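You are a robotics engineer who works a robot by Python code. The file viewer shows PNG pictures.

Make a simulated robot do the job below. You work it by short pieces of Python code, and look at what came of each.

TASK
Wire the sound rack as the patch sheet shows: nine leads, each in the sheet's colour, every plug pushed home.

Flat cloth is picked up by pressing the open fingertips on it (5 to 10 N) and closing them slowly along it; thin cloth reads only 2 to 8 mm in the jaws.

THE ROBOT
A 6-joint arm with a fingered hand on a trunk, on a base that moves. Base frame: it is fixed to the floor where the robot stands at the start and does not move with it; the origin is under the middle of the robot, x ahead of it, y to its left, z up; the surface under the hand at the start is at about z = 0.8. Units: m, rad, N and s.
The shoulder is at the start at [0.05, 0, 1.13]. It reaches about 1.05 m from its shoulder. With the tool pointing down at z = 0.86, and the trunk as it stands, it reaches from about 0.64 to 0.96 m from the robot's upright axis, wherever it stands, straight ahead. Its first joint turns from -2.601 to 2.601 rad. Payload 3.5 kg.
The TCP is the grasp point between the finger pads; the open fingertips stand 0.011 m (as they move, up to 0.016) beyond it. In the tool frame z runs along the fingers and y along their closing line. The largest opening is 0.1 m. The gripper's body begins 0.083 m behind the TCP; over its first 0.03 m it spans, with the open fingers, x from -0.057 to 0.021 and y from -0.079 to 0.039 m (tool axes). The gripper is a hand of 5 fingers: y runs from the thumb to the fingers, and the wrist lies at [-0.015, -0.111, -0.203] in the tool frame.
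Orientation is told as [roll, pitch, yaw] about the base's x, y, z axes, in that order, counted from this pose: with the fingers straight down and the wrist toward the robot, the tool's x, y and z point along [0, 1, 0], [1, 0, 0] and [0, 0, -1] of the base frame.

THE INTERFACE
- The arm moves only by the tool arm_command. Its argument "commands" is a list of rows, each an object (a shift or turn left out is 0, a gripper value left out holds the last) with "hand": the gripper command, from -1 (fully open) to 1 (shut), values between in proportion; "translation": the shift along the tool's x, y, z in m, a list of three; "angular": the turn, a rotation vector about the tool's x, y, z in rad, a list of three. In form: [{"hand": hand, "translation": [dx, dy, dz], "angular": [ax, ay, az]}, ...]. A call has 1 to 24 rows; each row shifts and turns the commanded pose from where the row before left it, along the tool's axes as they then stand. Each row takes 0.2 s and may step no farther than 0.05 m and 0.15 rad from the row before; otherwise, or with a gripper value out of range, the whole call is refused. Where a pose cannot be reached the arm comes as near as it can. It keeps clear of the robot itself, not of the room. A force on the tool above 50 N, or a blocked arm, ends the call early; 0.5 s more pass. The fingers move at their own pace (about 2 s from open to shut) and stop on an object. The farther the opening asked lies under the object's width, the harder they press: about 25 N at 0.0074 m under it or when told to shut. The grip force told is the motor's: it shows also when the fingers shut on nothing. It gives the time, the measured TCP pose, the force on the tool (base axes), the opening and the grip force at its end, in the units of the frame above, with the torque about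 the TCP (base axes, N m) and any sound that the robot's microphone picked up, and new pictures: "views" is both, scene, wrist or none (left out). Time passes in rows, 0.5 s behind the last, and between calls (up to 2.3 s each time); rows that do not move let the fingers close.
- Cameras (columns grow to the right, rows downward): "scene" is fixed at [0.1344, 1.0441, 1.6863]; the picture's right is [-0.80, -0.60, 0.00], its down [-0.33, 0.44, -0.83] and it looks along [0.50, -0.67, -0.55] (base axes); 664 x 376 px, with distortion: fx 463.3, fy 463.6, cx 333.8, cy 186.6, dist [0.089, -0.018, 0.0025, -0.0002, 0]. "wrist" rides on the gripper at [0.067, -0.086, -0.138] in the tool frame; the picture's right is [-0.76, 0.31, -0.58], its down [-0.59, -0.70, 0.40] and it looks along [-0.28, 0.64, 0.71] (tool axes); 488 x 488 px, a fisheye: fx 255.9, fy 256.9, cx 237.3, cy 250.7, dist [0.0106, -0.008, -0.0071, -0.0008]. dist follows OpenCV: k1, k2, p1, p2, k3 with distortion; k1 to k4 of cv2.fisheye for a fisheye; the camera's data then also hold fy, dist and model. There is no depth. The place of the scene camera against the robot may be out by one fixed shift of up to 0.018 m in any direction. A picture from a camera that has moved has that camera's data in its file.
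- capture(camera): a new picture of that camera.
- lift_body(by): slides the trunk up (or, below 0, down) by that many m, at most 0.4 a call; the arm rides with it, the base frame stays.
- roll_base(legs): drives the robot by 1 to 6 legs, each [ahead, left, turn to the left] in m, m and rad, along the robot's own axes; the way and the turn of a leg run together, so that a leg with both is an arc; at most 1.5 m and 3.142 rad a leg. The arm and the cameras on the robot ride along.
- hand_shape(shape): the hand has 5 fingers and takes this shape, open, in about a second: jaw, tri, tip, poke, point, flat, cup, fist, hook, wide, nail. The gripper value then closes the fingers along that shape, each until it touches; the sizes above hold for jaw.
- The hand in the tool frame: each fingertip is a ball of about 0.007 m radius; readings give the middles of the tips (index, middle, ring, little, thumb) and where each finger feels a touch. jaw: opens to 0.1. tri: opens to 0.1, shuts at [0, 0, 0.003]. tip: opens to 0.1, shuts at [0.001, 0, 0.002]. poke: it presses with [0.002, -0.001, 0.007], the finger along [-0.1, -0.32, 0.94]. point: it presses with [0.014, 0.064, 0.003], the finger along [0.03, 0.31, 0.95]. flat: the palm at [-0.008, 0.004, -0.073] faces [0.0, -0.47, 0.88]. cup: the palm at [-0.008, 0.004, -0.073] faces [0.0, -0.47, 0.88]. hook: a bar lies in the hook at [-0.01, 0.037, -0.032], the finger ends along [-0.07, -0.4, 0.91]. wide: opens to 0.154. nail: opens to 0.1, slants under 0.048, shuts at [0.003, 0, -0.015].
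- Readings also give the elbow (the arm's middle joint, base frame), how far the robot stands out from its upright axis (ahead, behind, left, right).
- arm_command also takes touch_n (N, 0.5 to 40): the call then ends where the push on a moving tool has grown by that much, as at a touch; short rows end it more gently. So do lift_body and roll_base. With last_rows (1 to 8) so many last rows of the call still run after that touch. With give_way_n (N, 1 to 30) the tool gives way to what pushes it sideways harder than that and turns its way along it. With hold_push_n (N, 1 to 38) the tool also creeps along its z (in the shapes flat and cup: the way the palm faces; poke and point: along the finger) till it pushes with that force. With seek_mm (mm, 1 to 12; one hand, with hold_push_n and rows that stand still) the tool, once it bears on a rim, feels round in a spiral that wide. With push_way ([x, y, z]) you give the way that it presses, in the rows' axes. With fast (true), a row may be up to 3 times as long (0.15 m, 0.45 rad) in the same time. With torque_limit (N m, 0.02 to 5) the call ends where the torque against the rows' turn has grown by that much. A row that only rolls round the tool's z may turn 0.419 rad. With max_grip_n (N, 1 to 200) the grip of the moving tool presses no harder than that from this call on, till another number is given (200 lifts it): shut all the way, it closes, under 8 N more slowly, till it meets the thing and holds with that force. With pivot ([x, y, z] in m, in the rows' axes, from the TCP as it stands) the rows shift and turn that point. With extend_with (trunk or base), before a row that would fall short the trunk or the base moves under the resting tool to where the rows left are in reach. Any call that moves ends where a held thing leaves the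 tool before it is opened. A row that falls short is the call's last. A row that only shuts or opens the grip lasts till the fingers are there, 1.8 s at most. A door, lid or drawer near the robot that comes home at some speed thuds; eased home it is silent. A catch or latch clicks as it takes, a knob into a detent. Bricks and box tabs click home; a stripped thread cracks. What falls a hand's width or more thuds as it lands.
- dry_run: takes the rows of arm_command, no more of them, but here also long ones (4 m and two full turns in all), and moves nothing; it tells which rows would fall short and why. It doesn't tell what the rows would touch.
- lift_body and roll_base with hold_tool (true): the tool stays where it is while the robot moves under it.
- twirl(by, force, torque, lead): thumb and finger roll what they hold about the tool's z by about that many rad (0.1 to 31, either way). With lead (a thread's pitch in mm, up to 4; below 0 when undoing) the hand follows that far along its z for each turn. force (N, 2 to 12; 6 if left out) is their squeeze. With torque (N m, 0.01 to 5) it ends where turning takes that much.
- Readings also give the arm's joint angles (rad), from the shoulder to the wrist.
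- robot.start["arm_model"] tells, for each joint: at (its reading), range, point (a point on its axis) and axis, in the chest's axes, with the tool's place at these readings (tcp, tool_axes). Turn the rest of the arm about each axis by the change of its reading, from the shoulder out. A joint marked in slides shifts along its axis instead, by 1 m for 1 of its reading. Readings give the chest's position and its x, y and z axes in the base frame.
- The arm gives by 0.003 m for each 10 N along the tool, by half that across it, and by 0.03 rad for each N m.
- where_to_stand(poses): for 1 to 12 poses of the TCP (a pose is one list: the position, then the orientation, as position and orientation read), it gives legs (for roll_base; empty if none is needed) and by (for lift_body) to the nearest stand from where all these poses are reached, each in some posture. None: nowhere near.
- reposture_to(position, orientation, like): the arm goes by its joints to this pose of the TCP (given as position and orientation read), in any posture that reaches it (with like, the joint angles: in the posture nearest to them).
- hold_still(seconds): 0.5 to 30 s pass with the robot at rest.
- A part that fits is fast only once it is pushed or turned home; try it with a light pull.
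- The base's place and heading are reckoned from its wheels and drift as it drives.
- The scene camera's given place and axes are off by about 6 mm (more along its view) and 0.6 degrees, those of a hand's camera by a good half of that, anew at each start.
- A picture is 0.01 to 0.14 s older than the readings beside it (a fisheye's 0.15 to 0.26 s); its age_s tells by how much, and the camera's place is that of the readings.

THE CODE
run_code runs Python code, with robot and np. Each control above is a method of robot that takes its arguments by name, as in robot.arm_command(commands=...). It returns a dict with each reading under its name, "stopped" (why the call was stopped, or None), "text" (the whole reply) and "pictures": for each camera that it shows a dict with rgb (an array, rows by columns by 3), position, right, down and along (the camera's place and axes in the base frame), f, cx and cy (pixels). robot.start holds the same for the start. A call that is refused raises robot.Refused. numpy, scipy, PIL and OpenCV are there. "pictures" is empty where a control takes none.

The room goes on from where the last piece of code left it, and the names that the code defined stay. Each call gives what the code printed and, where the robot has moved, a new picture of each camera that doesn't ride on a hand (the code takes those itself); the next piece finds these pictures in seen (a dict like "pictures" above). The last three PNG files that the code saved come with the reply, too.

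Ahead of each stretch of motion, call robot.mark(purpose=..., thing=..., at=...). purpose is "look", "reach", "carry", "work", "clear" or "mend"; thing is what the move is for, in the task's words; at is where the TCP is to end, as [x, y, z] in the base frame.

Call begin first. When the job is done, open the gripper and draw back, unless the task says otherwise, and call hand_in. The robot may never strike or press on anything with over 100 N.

Request:
begin()

```text
The code runs in /workdir/runs/start0.
time: 0.0
position: [0.7071, -0.23, 1.2073]
orientation: [0.0, 0.0, 0.0]
contact_force: [-1.0, 0.2, 0.6]
wrist_torque: [0.0, 0.02, 0.01]
opening: 0.0998
finger_force: 0.0
shape: jaw
fingertips: [[0.0062, 0.055, 0.0008], [-0.0112, 0.0575, 0.0039], [-0.0286, 0.0572, -0.0001], [-0.0426, 0.053, -0.0204], [-0.0003, -0.0574, 0.0028]]
joint angles: [0.424, 2.011, 0.0, 0.18, 0.253, -1.414, -0.387]
elbow: [0.5146, -0.2113, 1.3684]
trunk travel left (down, up): [-0.625, 0.085]
robot x, y, heading: [0.0023, 0.0011, -0.003]
stands out: [0.778, 0.31, 0.31, 0.31]
chest position: [0.0005, 0.0016, 1.1295]
chest axes: [[1.0, 0.0, -0.0008], [0.0, 1.0, -0.0001], [0.0008, 0.0001, 1.0]]
at 0 s; pictures: scene
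```

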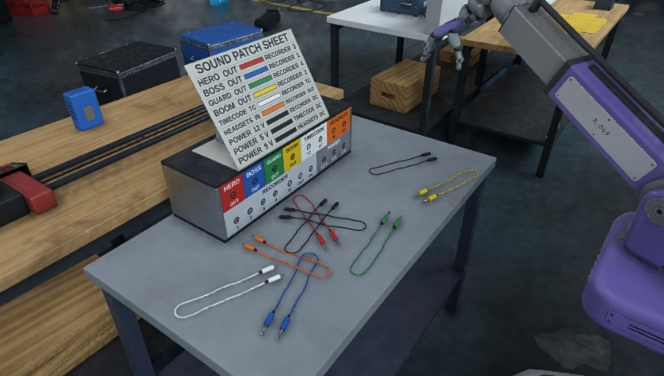

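```python
import cv2, json, pickle
from PIL import Image
print(robot.start.keys())
for k,v in robot.start.items():
    if k not in('pictures',): print(k, v)
s=robot.capture(camera='scene'); w=robot.capture(camera='wrist')
print(s['text']); 
for p in (s,w):
    for c,d in p['pictures'].items():
        print(c,{k:(v if k!='rgb' else v.shape) for k,v in d.items()})
S=s['pictures']['scene']; W=w['pictures']['wrist']
Image.fromarray(S['rgb']).resize((664*3,376*3),Image.LANCZOS).save('s.png')
Image.fromarray(W['rgb']).resize((976,976),Image.LANCZOS).save('w.png')
print([m for m in dir(robot) if not m.startswith('_')])
```

```text
dict_keys(['stopped', 'text', 'time', 'position', 'orientation', 'contact_force', 'wrist_torque', 'opening', 'finger_force', 'shape', 'fingertips', 'joint angles', 'elbow', 'trunk travel left (down, up)', 'robot x, y, heading', 'stands out', 'chest position', 'chest axes', 'pictures', 'arm_model'])
stopped None
text time: 0.0
position: [0.7071, -0.23, 1.2073]
orientation: [0.0, 0.0, 0.0]
contact_force: [-1.0, 0.2, 0.6]
wrist_torque: [0.0, 0.02, 0.01]
opening: 0.0998
finger_force: 0.0
shape: jaw
fingertips: [[0.0062, 0.055, 0.0008], [-0.0112, 0.0575, 0.0039], [-0.0286, 0.0572, -0.0001], [-0.0426, 0.053, -0.0204], [-0.0003, -0.0574, 0.0028]]
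joint angles: [0.424, 2.011, 0.0, 0.18, 0.253, -1.414, -0.387]
elbow: [0.5146, -0.2113, 1.3684]
trunk travel left (down, up): [-0.625, 0.085]
robot x, y, heading: [0.0023, 0.0011, -0.003]
stands out: [0.778, 0.31, 0.31, 0.31]
chest position: [0.0005, 0.0016, 1.1295]
chest axes: [[1.0, 0.0, -0.0008], [0.0, 1.0, -0.0001], [0.0008, 0.0001, 1.0]]
time 0.0
position [0.7071, -0.23, 1.2073]
orientation [0.0, 0.0, 0.0]
contact_force [-1.0, 0.2, 0.6]
wrist_torque [0.0, 0.02, 0.01]
opening 0.0998
finger_force 0.0
shape jaw
fingertips [[0.0062, 0.055, 0.0008], [-0.0112, 0.0575, 0.0039], [-0.0286, 0.0572, -0.0001], [-0.0426, 0.053, -0.0204], [-0.0003, -0.0574, 0.0028]]
joint angles [0.424, 2.011, 0.0, 0.18, 0.253, -1.414, -0.387]
elbow [0.5146, -0.2113, 1.3684]
trunk travel left (down, up) [-0.625, 0.085]
robot x, y, heading [0.0023, 0.0011, -0.003]
stands out [0.778, 0.31, 0.31, 0.31]
chest position [0.0005, 0.0016, 1.1295]
chest axes [[1.0, 0.0, -0.0008], [0.0, 1.0, -0.0001], [0.0008, 0.0001, 1.0]]
arm_model {'at': [0.42412, 2.01027, 0.0, 0.18047, 0.25342, -1.41354, -0.38659], 'range': [[-2.56563, 2.56563], [0.66323, 2.40855], [0.0, 0.0], [0.0, 0.33161], [-2.86234, 2.86234], [-2.00713, 2.00713], [-3.00197, 3.00197]], 'point': [[0.0492, -0.0001, -0.1296], [0.0491, -0.0001, 0.0004], [0.346, -0.1342, 0.1538], [0.5113, -0.2088, 0.2392], [0.5113, -0.2088, 0.2392], [0.5937, -0.2461, 0.2818], [0.6329, -0.2461, 0.2299]], 'axis': [[0.0008, 0.0001, -1.0], [-0.4115, -0.9114, -0.0004], [0.0, 0.0, 0.0], [0.8245, -0.3724, 0.4261], [0.8245, -0.3724, 0.4261], [-0.301, -0.9262, -0.2271], [0.6024, 0.0, -0.7982]], 'slides': [False, False, False, True, False, False, False], 'tcp': [0.7051, -0.2311, 0.079], 'tool_axes': [[0.0, 1.0, 0.0], [1.0, 0.0, 0.0007], [0.0007, 0.0, -1.0]]}
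taken
scene {'position': array([0.1344, 1.0441, 1.6863]), 'right': array([-0.8013, -0.5983,  0.    ]), 'down': array([-0.3314,  0.4438, -0.8326]), 'along': array([ 0.4981, -0.6671, -0.5539]), 'f': 463.3, 'cx': 333.8, 'cy': 186.6, 'fy': 463.6, 'dist': array([ 0.089 , -0.018 ,  0.0025, -0.0002,  0.    ]), 'model': 'radial', 'age_s': 0.129, 'rgb': (376, 664, 3)}
wrist {'position': array([ 0.6215, -0.165 ,  1.3449]), 'right': array([ 0.3068, -0.7571,  0.5768]), 'down': array([-0.7036, -0.5885, -0.3982]), 'along': array([ 0.6409, -0.2836, -0.7133]), 'f': 255.9, 'cx': 237.3, 'cy': 250.7, 'fy': 256.9, 'dist': array([ 0.0106, -0.008 , -0.0071, -0.0008]), 'model': 'fisheye', 'age_s': 0.225, 'rgb': (488, 488, 3)}
['Refused', 'start']
at 0 s; pictures: s.png, w.png
```

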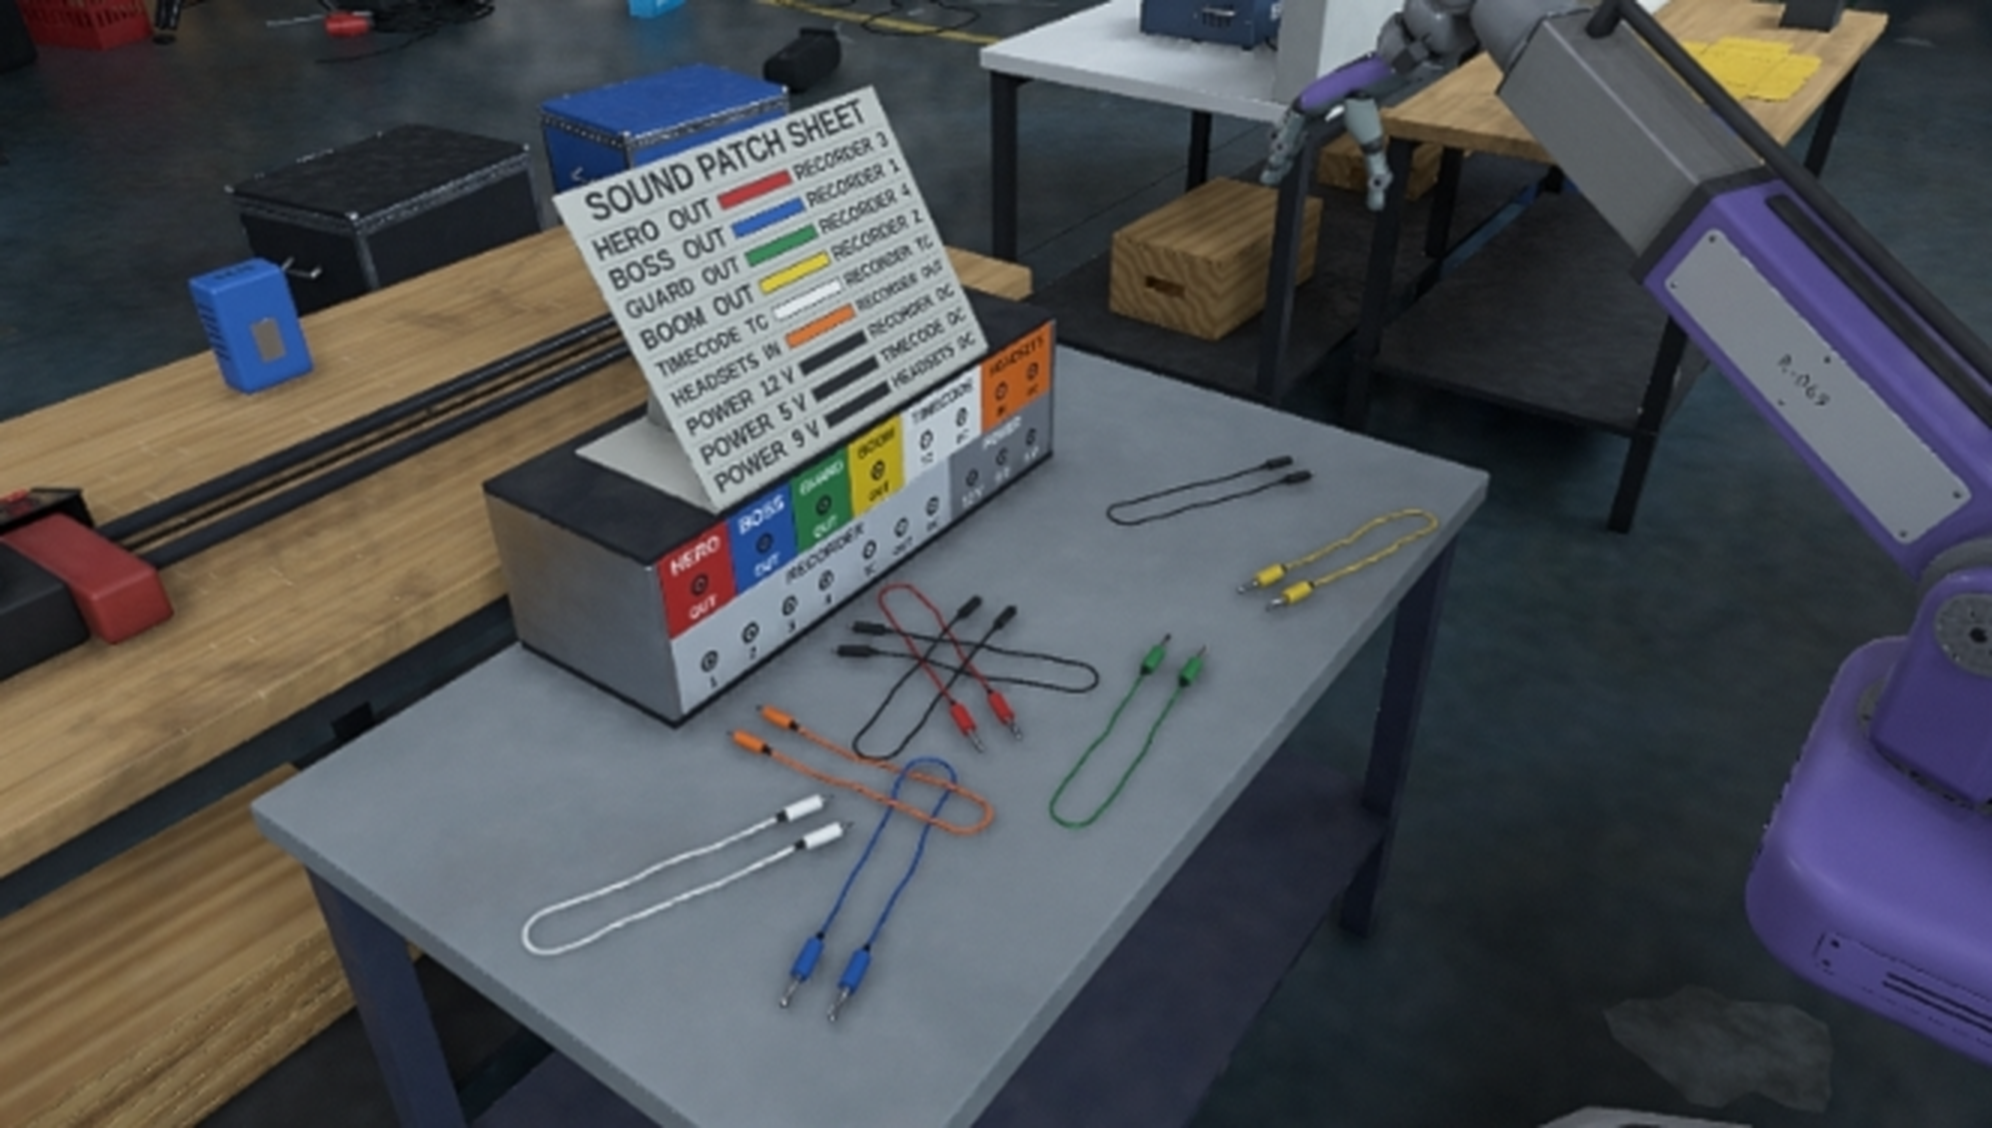

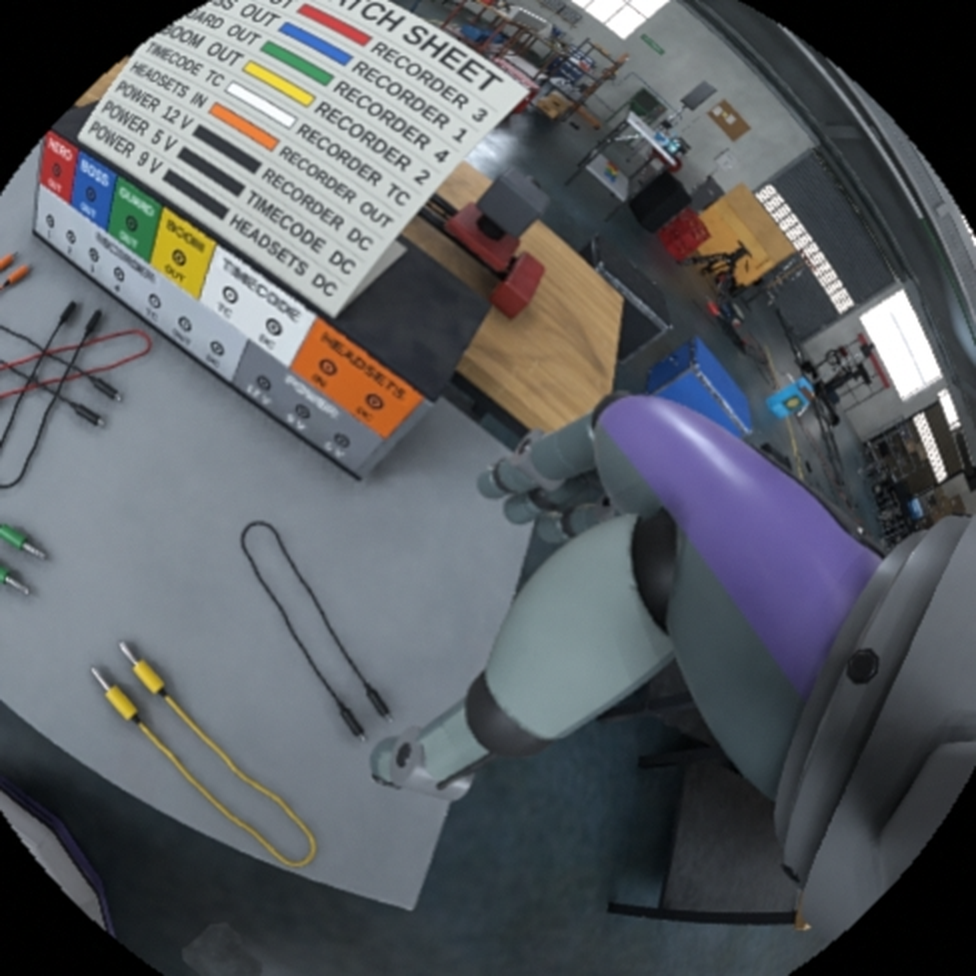

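```python
lib = r'''
import cv2, numpy as np
from PIL import Image, ImageDraw
from scipy.spatial.transform import Rotation as Rot
np.set_printoptions(precision=4,suppress=True,linewidth=160)
R0=np.array([[0,1,0],[1,0,0],[0,0,-1.]]).T
def ori2R(o): return Rot.from_euler('xyz',o).as_matrix()@R0
def R2ori(R): return Rot.from_matrix(R@R0.T).as_euler('xyz')
def unit(v): v=np.asarray(v,float); return v/np.linalg.norm(v)
def camR(c): return np.array([c['right'],c['down'],c['along']],float)
def Kof(c): return np.array([[c['f'],0,c['cx']],[0,c.get('fy',c['f']),c['cy']],[0,0,1.]])
def rays(c,uv):
    uv=np.asarray(uv,float).reshape(-1,2)
    if c['model']=='fisheye':
        x=(uv[:,0]-c['cx'])/c['f']; y=(uv[:,1]-c['cy'])/c['fy']; td=np.hypot(x,y); k=c['dist']; t=td.copy()
        for i in range(30): t=td/(1+k[0]*t**2+k[1]*t**4+k[2]*t**6+k[3]*t**8)
        s=np.sin(t)/np.maximum(td,1e-9); d=np.stack([x*s,y*s,np.cos(t)],1)
    else:
        p=cv2.undistortPoints(uv.reshape(-1,1,2),Kof(c),np.array(c['dist'])).reshape(-1,2)
        d=np.c_[p,np.ones(len(p))]; d/=np.linalg.norm(d,axis=1,keepdims=True)
    return d@camR(c)
def proj(c,P):
    P=np.asarray(P,float).reshape(-1,3); q=(P-c['position'])@camR(c).T
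    if c['model']=='fisheye':
        r=np.hypot(q[:,0],q[:,1]); t=np.arctan2(r,q[:,2]); k=c['dist']; td=t*(1+k[0]*t**2+k[1]*t**4+k[2]*t**6+k[3]*t**8)
        s=td/np.maximum(r,1e-12); return np.stack([c['cx']+c['f']*q[:,0]*s,c['cy']+c['fy']*q[:,1]*s],1)
    x=q[:,0]/q[:,2]; y=q[:,1]/q[:,2]; k1,k2,p1,p2,k3=c['dist']; r2=x*x+y*y; g=1+k1*r2+k2*r2**2+k3*r2**3
    xd=x*g+2*p1*x*y+p2*(r2+2*x*x); yd=y*g+p1*(r2+2*y*y)+2*p2*x*y
    return np.stack([c['cx']+c['f']*xd,c['cy']+c['fy']*yd],1)
def onplane(c,uv,p0,n):
    d=rays(c,uv); n=np.asarray(n,float); t=((np.asarray(p0)-c['position'])@n)/(d@n); return c['position']+d*t[:,None]
def onz(c,uv,z): return onplane(c,uv,[0,0,z],[0,0,1])
def tri(obs):
    A=np.zeros((3,3)); b=np.zeros(3)
    for c,uv in obs:
        d=rays(c,uv)[0]; M=np.eye(3)-np.outer(d,d); A+=M; b+=M@c['position']
    P=np.linalg.solve(A,b)
    return P,[np.round(proj(c,P)[0]-np.array(uv),1) for c,uv in obs]
def crop(c,box,k,name,pts=None,grid=10):
    x0,y0,x1,y1=[int(v) for v in box]
    im=Image.fromarray(np.clip(c['rgb'],0,255).astype(np.uint8)).crop((x0,y0,x1,y1)).resize(((x1-x0)*k,(y1-y0)*k),Image.BICUBIC)
    d=ImageDraw.Draw(im)
    if grid:
        for x in range((x0//grid+1)*grid,x1,grid):
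            X=(x-x0+.5)*k; d.line([(X,0),(X,6)],fill=(255,255,0)); d.text((X+2,6),str(x),fill=(255,255,0))
        for y in range((y0//grid+1)*grid,y1,grid):
            Y=(y-y0+.5)*k; d.line([(0,Y),(6,Y)],fill=(255,255,0)); d.text((8,Y-5),str(y),fill=(255,255,0))
    if pts is not None:
        for u,v in pts:
            X=(u-x0+.5)*k; Y=(v-y0+.5)*k; d.line([(X-4,Y),(X+4,Y)],fill=(255,0,255)); d.line([(X,Y-4),(X,Y+4)],fill=(255,0,255))
    if name: im.save(name)
    return im
def rect(c,o,ex,ey,w,h,res):
    """picture on a plane: o top-left, ex right, ey down, res m/px"""
    nx=int(round(w/res)); ny=int(round(h/res)); X,Y=np.meshgrid(np.arange(nx)*res,np.arange(ny)*res)
    P=np.asarray(o)+X.reshape(-1,1)*np.asarray(ex)+Y.reshape(-1,1)*np.asarray(ey); uv=proj(c,P).astype(np.float32)
    return cv2.remap(np.clip(c['rgb'],0,255).astype(np.uint8),uv[:,0].reshape(ny,nx),uv[:,1].reshape(ny,nx),cv2.INTER_CUBIC)
'''
open('lib.py','w').write(lib); exec(lib)
def cap(cam,n=1):
    ps=[robot.capture(camera=cam)['pictures'][cam] for i in range(n)]
    c=dict(ps[-1]); c['rgb']=np.mean([p['rgb'].astype(float) for p in ps],0); return c
S0=cap('scene',6); W0=cap('wrist',6)
crop(S0,(205,95,365,250),8,'a.png')
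crop(W0,(5,55,225,250),6,'b.png')
print(onz(S0,[(84,268),(496,158),(226,241),(351,151),(173,214)],0.8))
print(onz(W0,[(206,454),(179,239)],0.8))
```

```text
[[ 1.2332  0.6908  0.8   ]
 [ 0.5588 -0.5453  0.8   ]
 [ 1.0124  0.3943  0.8   ]
 [ 1.0276 -0.2644  0.8   ]
 [ 1.2437  0.4027  0.8   ]]
[[ 0.5662 -0.5089  0.8   ]
 [ 1.0176 -0.2181  0.8   ]]
at 0 s; pictures: a.png, b.png
```

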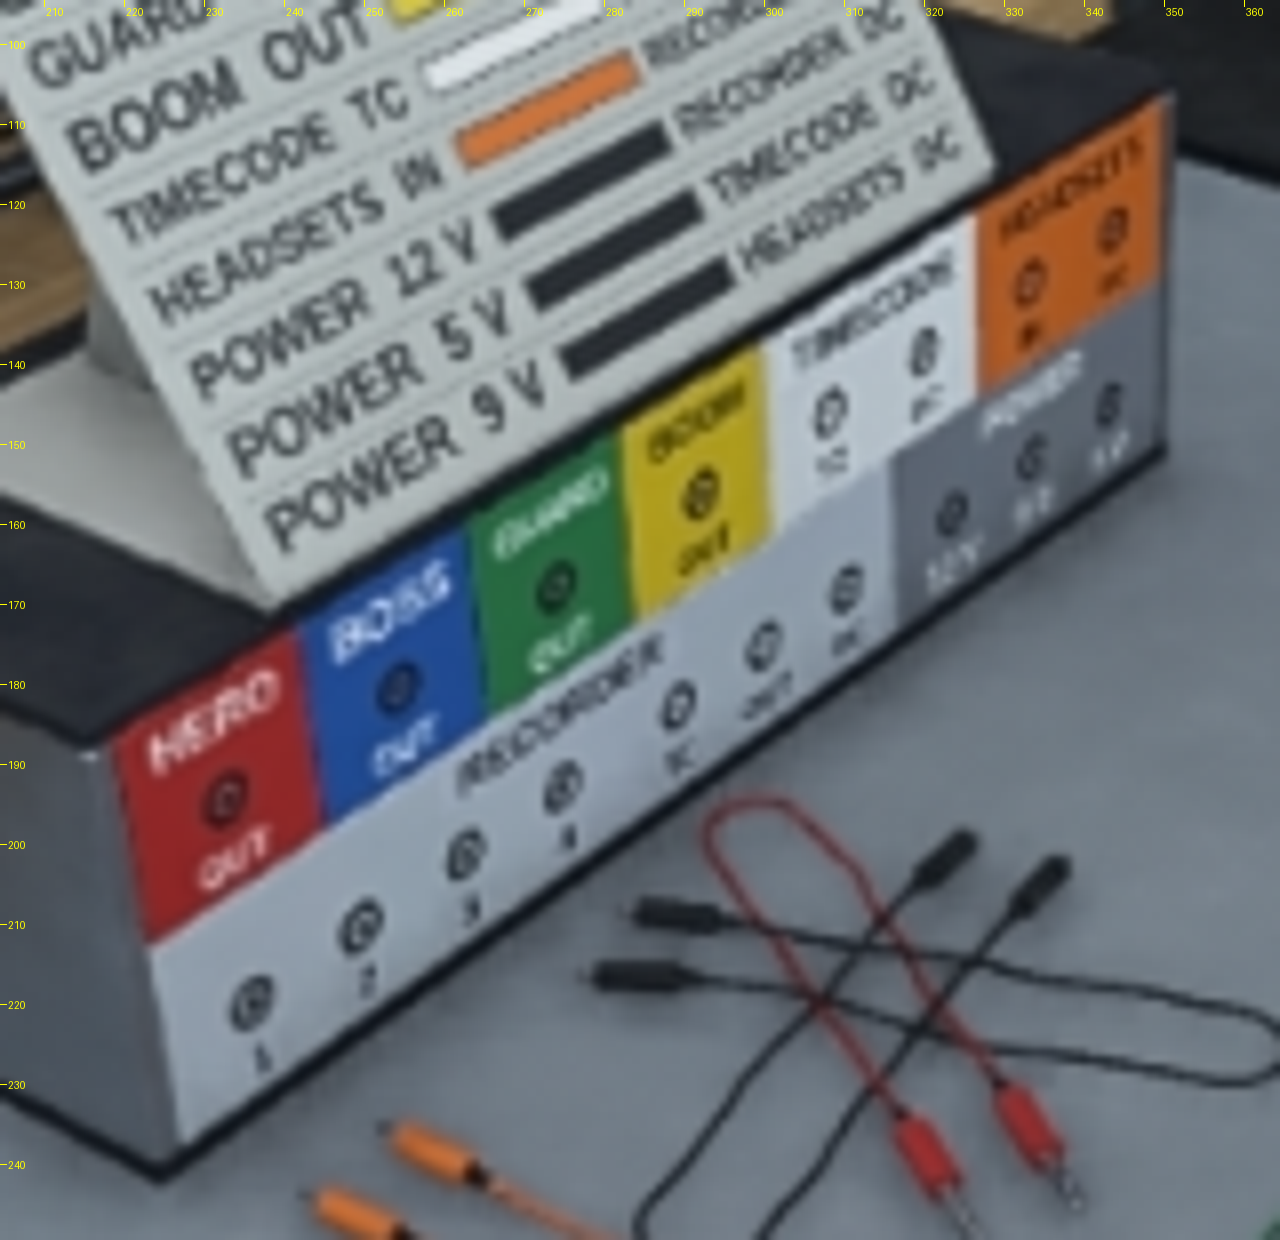

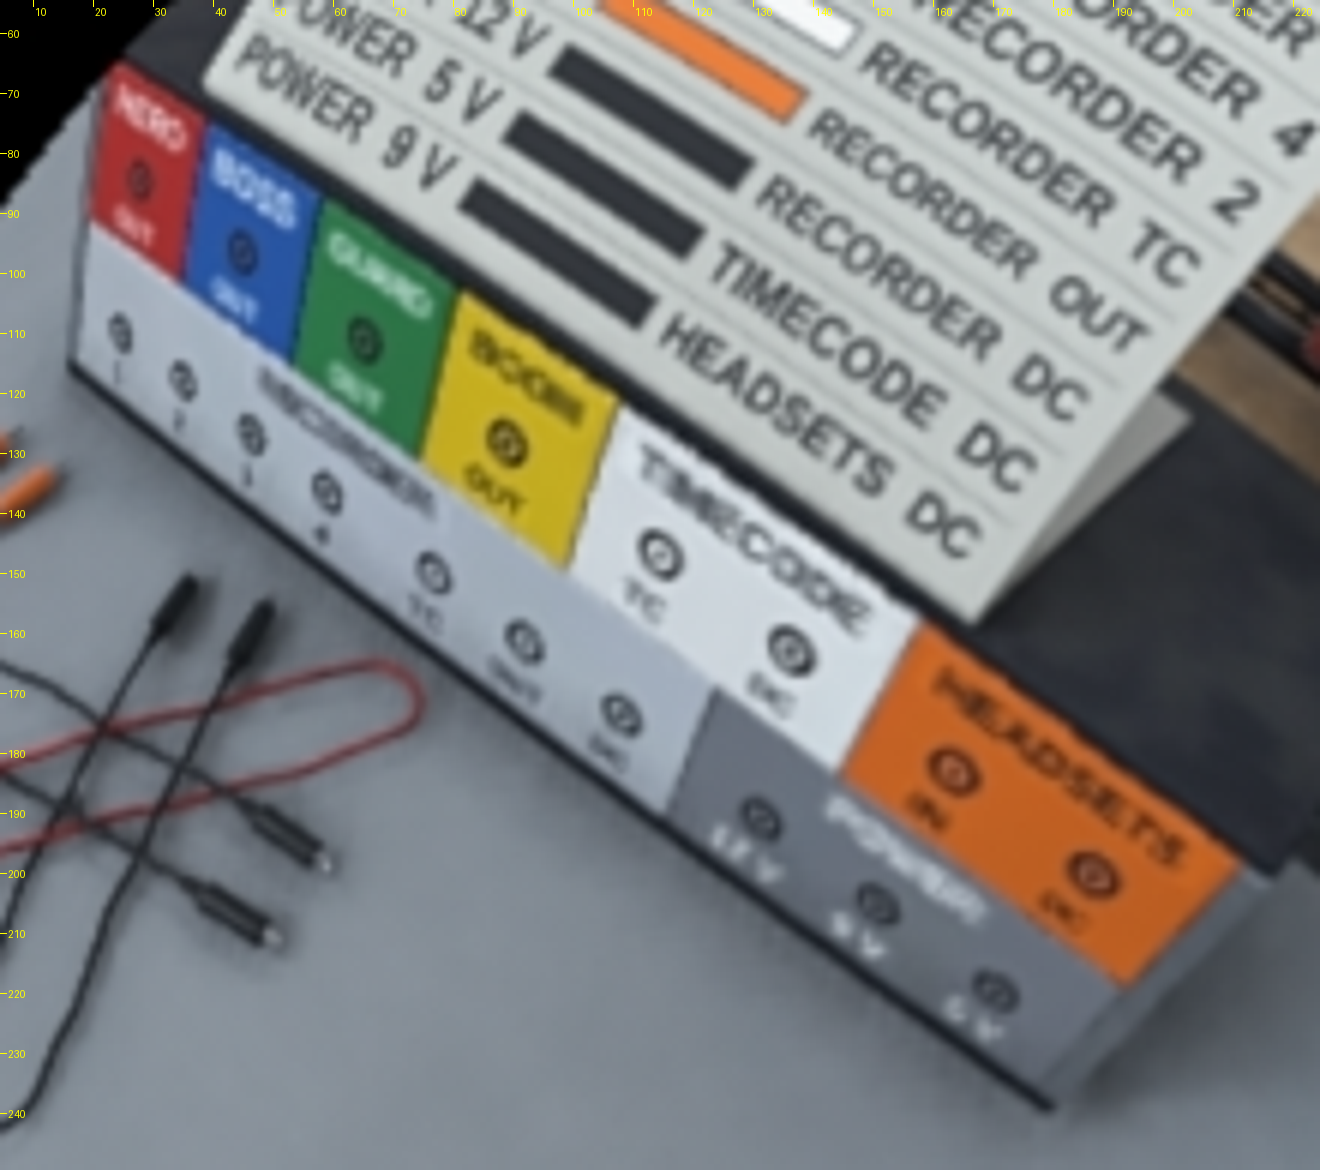

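```python
def cp(box,k,XY): return np.array(box[:2])+np.array(XY,float)/k-0.5
names=['HERO','BOSS','GUARD','BOOM','T_TC','T_DC','H_IN','H_DC','R1','R2','R3','R4','R_TC','R_OUT','R_DC','P12','P5','P9']
sa=[(225,798),(398,686),(556,587),(700,494),(830,412),(925,351),(1029,283),(1113,228),(252,1002),(360,926),(465,855),(562,787),(678,705),(763,646),(846,589),(952,514),(1031,457),(1108,405)]
wa=[(140,181),(241,252),(365,341),(506,444),(660,555),(791,651),(953,772),(1093,876),(120,333),(182,382),(251,435),(326,493),(433,573),(524,642),(621,715),(761,819),(878,905),(995,991)]
SU=cp((205,95),8,sa); WU=cp((5,55),6,wa)
for n,a,b in zip(names,SU,WU): print(n,*tri([(S0,a),(W0,b)]))
print('corner',tri([(S0,cp((205,95),8,(1166,455))),(W0,cp((5,55),6,(1052,1110)))]))
print('table',tri([(S0,(496,158)),(W0,(206,454))]))
print('plug',tri([(S0,cp((205,95),8,(672,915))),(W0,cp((5,55),6,(175,608)))]),tri([(S0,cp((205,95),8,(947,857))),(W0,cp((5,55),6,(288,835)))]))
top=rect(S0,(1.3,0.75,0.805),(0,-1,0),(-1,0,0),1.35,0.8,0.001); Image.fromarray(top).save('a.png')
top=rect(W0,(1.3,0.75,0.805),(0,-1,0),(-1,0,0),1.35,0.8,0.001); Image.fromarray(top).save('b.png')
```

```text
HERO [0.9933 0.3581 0.9475] [array([1.3, 1.8]), array([ 1.3, -2.1])]
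BOSS [0.9938 0.2734 0.9499] [array([1.3, 1.6]), array([ 1.4, -2.1])]
GUARD [0.9954 0.1885 0.9505] [array([1.1, 1.5]), array([ 1.3, -2.1])]
BOOM [0.9958 0.105  0.9525] [array([1.1, 1.4]), array([ 1.3, -2.2])]
T_TC [0.9956 0.0252 0.955 ] [array([0.9, 1.2]), array([ 1.2, -1.9])]
T_DC [ 0.9953 -0.037   0.9572] [array([0.8, 1.1]), array([ 1.1, -1.9])]
H_IN [ 0.9951 -0.1097  0.9595] [array([0.9, 1. ]), array([ 1.1, -1.9])]
H_DC [ 0.9943 -0.1705  0.9624] [array([0.8, 1. ]), array([ 1.1, -1.9])]
R1 [0.9921 0.3602 0.8611] [array([1.2, 1.4]), array([ 1. , -1.7])]
R2 [0.9932 0.3053 0.8618] [array([1.2, 1.4]), array([ 1.1, -1.8])]
R3 [0.9936 0.2502 0.8629] [array([1.1, 1.2]), array([ 0.9, -1.6])]
R4 [0.994  0.1959 0.8643] [array([1. , 1.1]), array([ 0.9, -1.6])]
R_TC [0.9949 0.1268 0.8664] [array([0.9, 1. ]), array([ 0.9, -1.6])]
R_OUT [0.9957 0.0731 0.8672] [array([0.9, 0.9]), array([ 0.8, -1.5])]
R_DC [0.9957 0.0192 0.8687] [array([0.8, 0.8]), array([ 0.8, -1.4])]
P12 [ 0.9956 -0.0537  0.8715] [array([0.7, 0.8]), array([ 0.7, -1.4])]
P5 [ 0.9959 -0.1116  0.8737] [array([0.7, 0.7]), array([ 0.7, -1.4])]
P9 [ 0.9951 -0.1684  0.876 ] [array([0.6, 0.6]), array([ 0.6, -1.2])]
corner (array([ 0.998 , -0.2175,  0.8288]), [array([0.2, 0.2]), array([ 0.1, -0.4])])
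table (array([ 0.5584, -0.5053,  0.8162]), [array([-3.1,  0.6]), array([1. , 4.3])])
plug (array([0.9224, 0.2108, 0.8408]), [array([1.8, 1.7]), array([ 1.4, -2.7])]) (array([0.8841, 0.0958, 0.8231]), [array([0.5, 0.4]), array([ 0.3, -0.8])])
at 0 s; pictures: a.png, b.png
```

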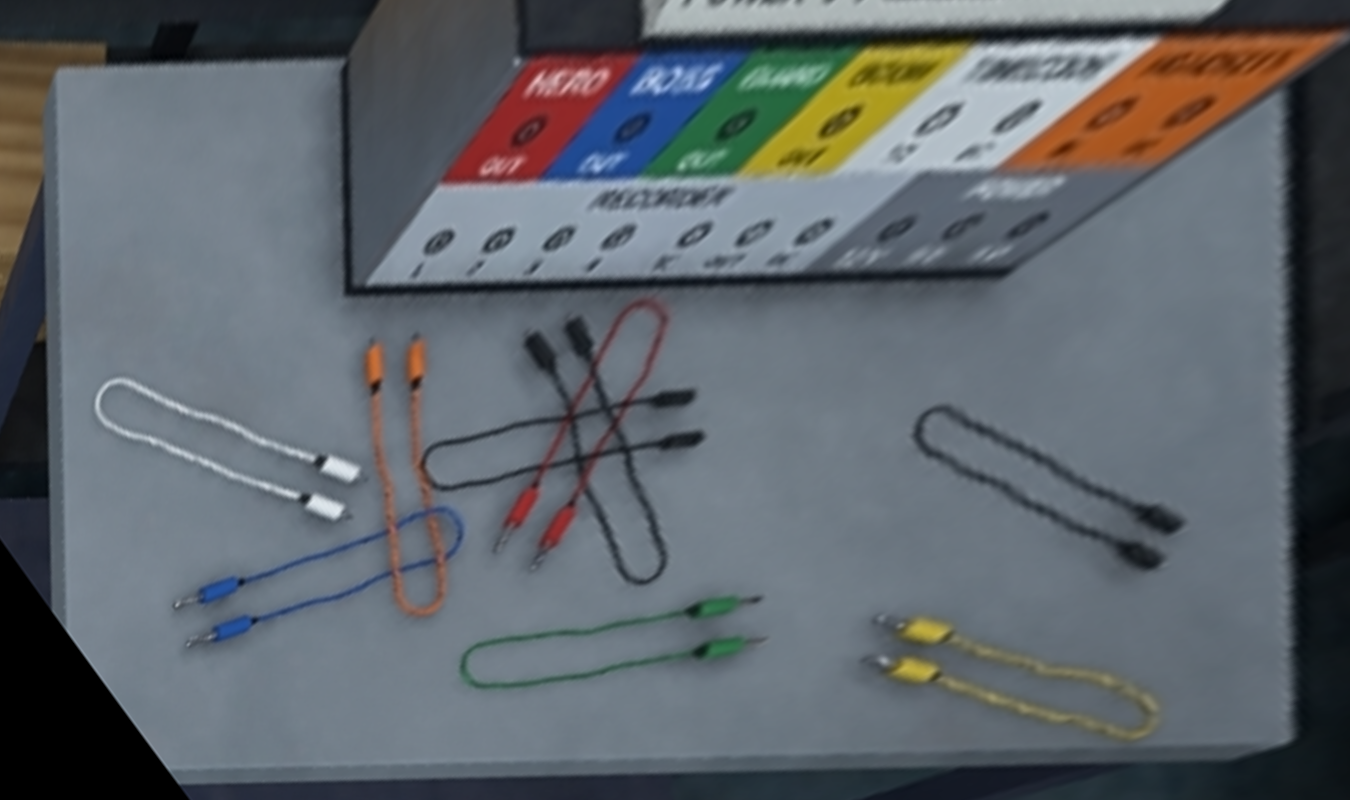

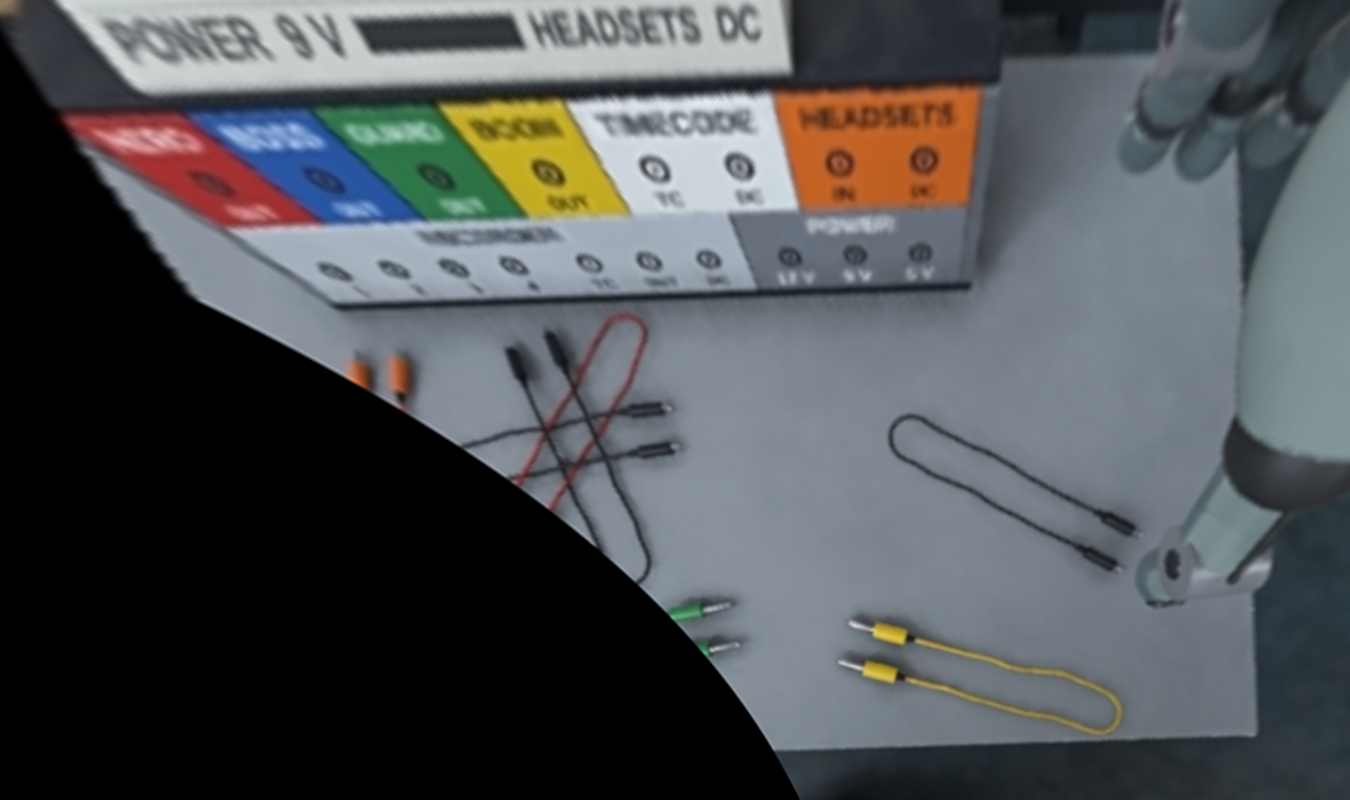

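```python
robot.mark(purpose='reach',thing='first black lead plug',at=[0.76,-0.39,0.82])
r=robot.hand_shape(shape='nail'); print(r['text'])
W1=cap('wrist',3); S1=cap('scene',3)
crop(W1,(0,0,488,488),2,'a.png',grid=50)
crop(S1,(400,0,520,90),8,'b.png')
```

```text
time: 0.9
position: [0.7072, -0.2305, 1.2075]
orientation: [0.0, 0.002, 0.0]
contact_force: [0.6, -0.6, -0.8]
wrist_torque: [-0.01, -0.01, -0.01]
opening: 0.0999
finger_force: 0.0
shape: nail
fingertips: [[0.0013, 0.0554, 0.0006], [-0.0089, -0.0104, -0.0294], [-0.0244, -0.0153, -0.0348], [-0.0349, -0.0137, -0.0423], [-0.0003, -0.0574, 0.0028]]
joint angles: [0.424, 2.011, 0.0, 0.182, 0.253, -1.414, -0.387]
elbow: [0.5132, -0.2097, 1.369]
trunk travel left (down, up): [-0.625, 0.085]
robot x, y, heading: [0.0023, 0.0011, -0.003]
stands out: [0.771, 0.31, 0.31, 0.31]
chest position: [0.0004, 0.0016, 1.1295]
chest axes: [[1.0, 0.0, -0.0007], [0.0, 1.0, -0.0001], [0.0007, 0.0001, 1.0]]
at 1 s; pictures: scene, a.png, b.png
```

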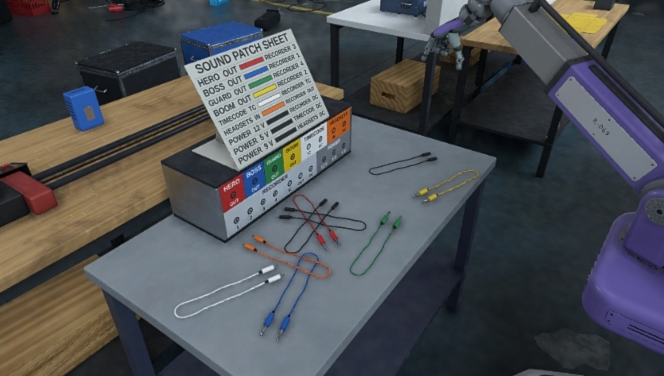

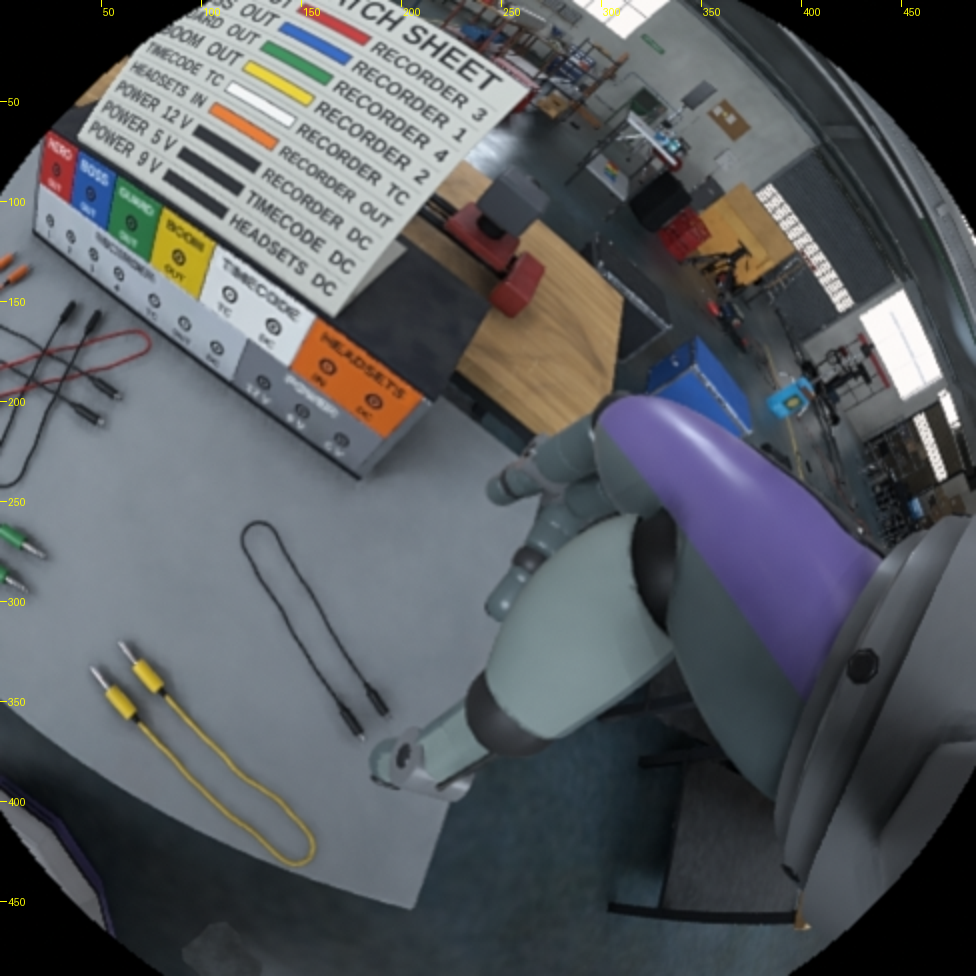

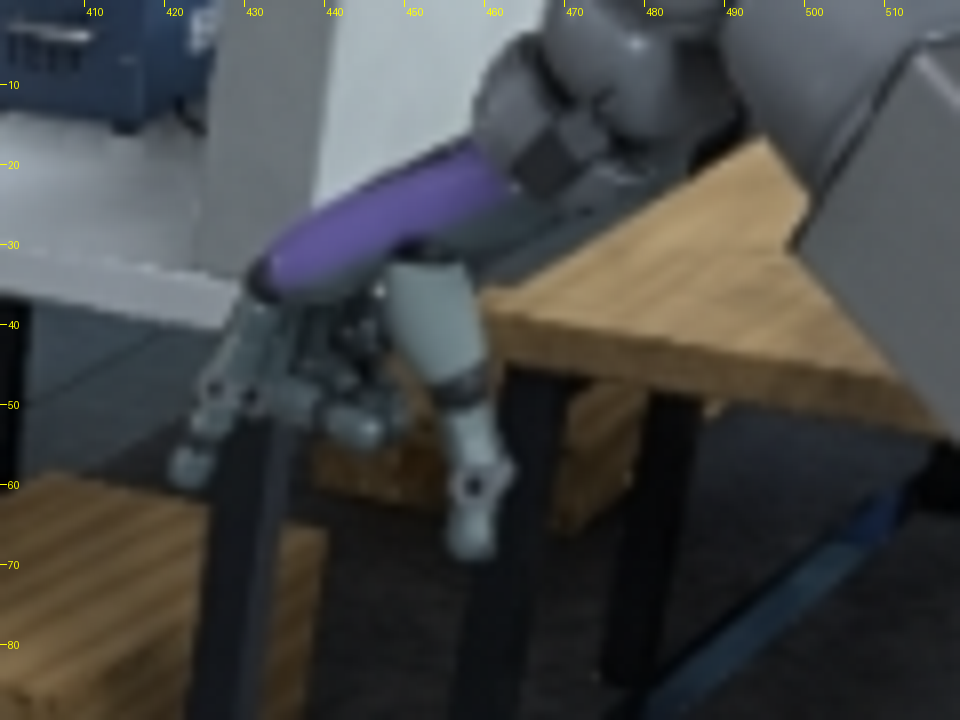

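```python
lib2=r'''
AM=robot.start['arm_model']
_at=np.array(AM['at']); _pt=np.array(AM['point']); _ax=np.array(AM['axis']); _rng=np.array(AM['range'])
_Rt=np.array(AM['tool_axes']).T; _pt0=np.array(AM['tcp'])
def fk(q):
    R=np.eye(3); p=np.zeros(3)
    for i in range(7):
        d=q[i]-_at[i]
        if i==2: continue
        if i==3: p=p+R@(_ax[i]*d)
        else:
            Ri=Rot.from_rotvec(unit(_ax[i])*d).as_matrix(); p=p+R@(_pt[i]-Ri@_pt[i]); R=R@Ri
    return R@_pt0+p, R@_Rt
WR=_Rt.T@(_pt[5]-_pt0); HAX=unit(_Rt.T@_ax[6]); SH=np.array([0.0492,0,0.0004])
def ik(p,R,chest,q0):
    """heading 0. returns joint solution nearest q0 (unwrapped)"""
    w=np.asarray(p)+R@WR-np.asarray(chest)-SH; L=np.linalg.norm(w)
    q=np.array(q0,float); q[0]=-np.arctan2(w[1],w[0]); q[1]=np.pi/2+np.arcsin(w[2]/L); q[3]=L-0.48
    for it in range(30):
        _,Rc=fk(q); e=Rot.from_matrix(R@Rc.T).as_rotvec()
        if np.linalg.norm(e)<1e-4: break
        J=[]
        for j in (4,5,6):
            qq=q.copy(); qq[j]+=1e-4; J.append(Rot.from_matrix(fk(qq)[1]@Rc.T).as_rotvec()/1e-4)
        J=np.array(J).T; dq=np.linalg.solve(J.T@J+1e-4*np.eye(3),J.T@e); q[4:]+=dq*min(1,0.5/np.abs(dq).max())
    return q
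def margin(q):
    m=np.minimum(q-_rng[:,0],_rng[:,1]-q); return m[[0,1,3,4,5,6]]
TILT=np.radians(30)
def gripR(yaw,a=None,roll=0.):
    """pin points along yaw (rad); tool z tilted by a toward the pin"""
    a=TILT if a is None else a
    x=np.array([np.cos(a),0,np.sin(a)]); z=np.array([np.sin(a),0,-np.cos(a)]); R=np.array([x,np.cross(z,x),z]).T
    return Rot.from_euler('z',yaw).as_matrix()@Rot.from_euler('x',roll).as_matrix()@R
'''
open('lib2.py','w').write(lib2); exec(lib2)
print(WR,HAX)
q0=np.array(r['joint angles'])
qi=ik([0.975,0,0.86],gripR(0),[0.15,0,1.2],q0); print(qi)
for yaw in range(0,-200,-20):
    qi=ik([0.75,0,0.81],gripR(np.radians(yaw)),[0.15,0,1.2],qi); print(yaw,qi)
qi=ik([0.975,0,0.86],gripR(0),[0.15,0,1.2],q0)
for yaw in range(0,260,20):
    qi=ik([0.75,0,0.81],gripR(np.radians(yaw)),[0.15,0,1.2],qi); print(yaw,qi)
print(proj(S1,W1['position']))
```

```text
[-0.015  -0.1113 -0.2029] [0.     0.6018 0.7986]
[-0.1667  1.3195  0.      0.2124 -0.835  -1.097   2.2301]
0 [-0.2496  1.1124  0.      0.0222 -0.9236 -1.0247  2.4698]
-20 [-0.2901  1.1543  0.      0.0693 -0.8384 -1.3242  2.6776]
-40 [-0.2887  1.1917  0.      0.1204 -0.7272 -1.5773  2.8796]
-60 [-0.2565  1.2214  0.      0.1691 -0.5899 -1.7826  3.0965]
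-80 [-0.2033  1.2433  0.      0.2107 -0.4213 -1.9376  3.3401]
-100 [-0.1364  1.2578  0.      0.2417 -0.2211 -2.0366  3.613 ]
-120 [-0.0616  1.2658  0.      0.2599 -0.0004 -2.0736  3.9057]
-140 [ 0.0164  1.2675  0.      0.264   0.2188 -2.0469  4.1972]
-160 [ 0.0937  1.2632  0.      0.2539  0.4149 -1.9614  4.4674]
-180 [ 0.1657  1.2525  0.      0.2301  0.5768 -1.826   4.7064]
0 [-0.2496  1.1124  0.      0.0222 -0.9236 -1.0247  2.4698]
20 [-0.16    1.0746  0.     -0.0133 -0.9509 -0.6867  2.2052]
40 [-0.0298  1.0549  0.     -0.0296 -0.7064 -0.354   1.6626]
60 [ 0.109   1.0633  0.     -0.0228  0.4424 -0.291   0.2196]
80 [ 0.2181  1.0953  0.      0.0054  0.8841 -0.5817 -0.4968]
100 [ 0.2788  1.137   0.      0.0486  0.9197 -0.8985 -0.7867]
120 [ 0.2937  1.1768  0.      0.0989  0.8765 -1.1847 -0.9906]
140 [ 0.2731  1.2099  0.      0.1493  0.803  -1.4347 -1.1759]
160 [ 0.2276  1.235   0.      0.1944  0.7045 -1.6488 -1.3666]
180 [ 0.1657  1.2525  0.      0.2301  0.5768 -1.826  -1.5768]
200 [ 0.0937  1.2632  0.      0.2539  0.4149 -1.9614 -1.8158]
220 [ 0.0164  1.2675  0.      0.264   0.2188 -2.0469 -2.0859]
240 [-0.0616  1.2658  0.      0.2599 -0.0004 -2.0736 -2.3775]
[[460.2056  29.6099]]
at 1 s; pictures: none, as the robot has not moved
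```

```python
for c,rr in ((W0,robot.start),(W1,r)):
    R=ori2R(rr['orientation']); print(R.T@(c['position']-np.array(rr['position'])), (camR(c)@R).round(4).tolist())
crop(W1,(30,305,215,440),7,'a.png')
crop(W0,(0,135,90,215),12,'b.png')
crop(S0,(272,188,372,258),12,'c.png')
print(w.keys())
```

```text
[ 0.065  -0.0856 -0.1376] [[-0.7571, 0.3068, -0.5768], [-0.5885, -0.7036, 0.3982], [-0.2836, 0.6409, 0.7133]]
[ 0.065  -0.0859 -0.1374] [[-0.7571, 0.3059, -0.5773], [-0.5884, -0.7032, 0.399], [-0.2839, 0.6418, 0.7124]]
dict_keys(['stopped', 'text', 'taken', 'pictures'])
at 1 s; pictures: a.png, b.png, c.png
```

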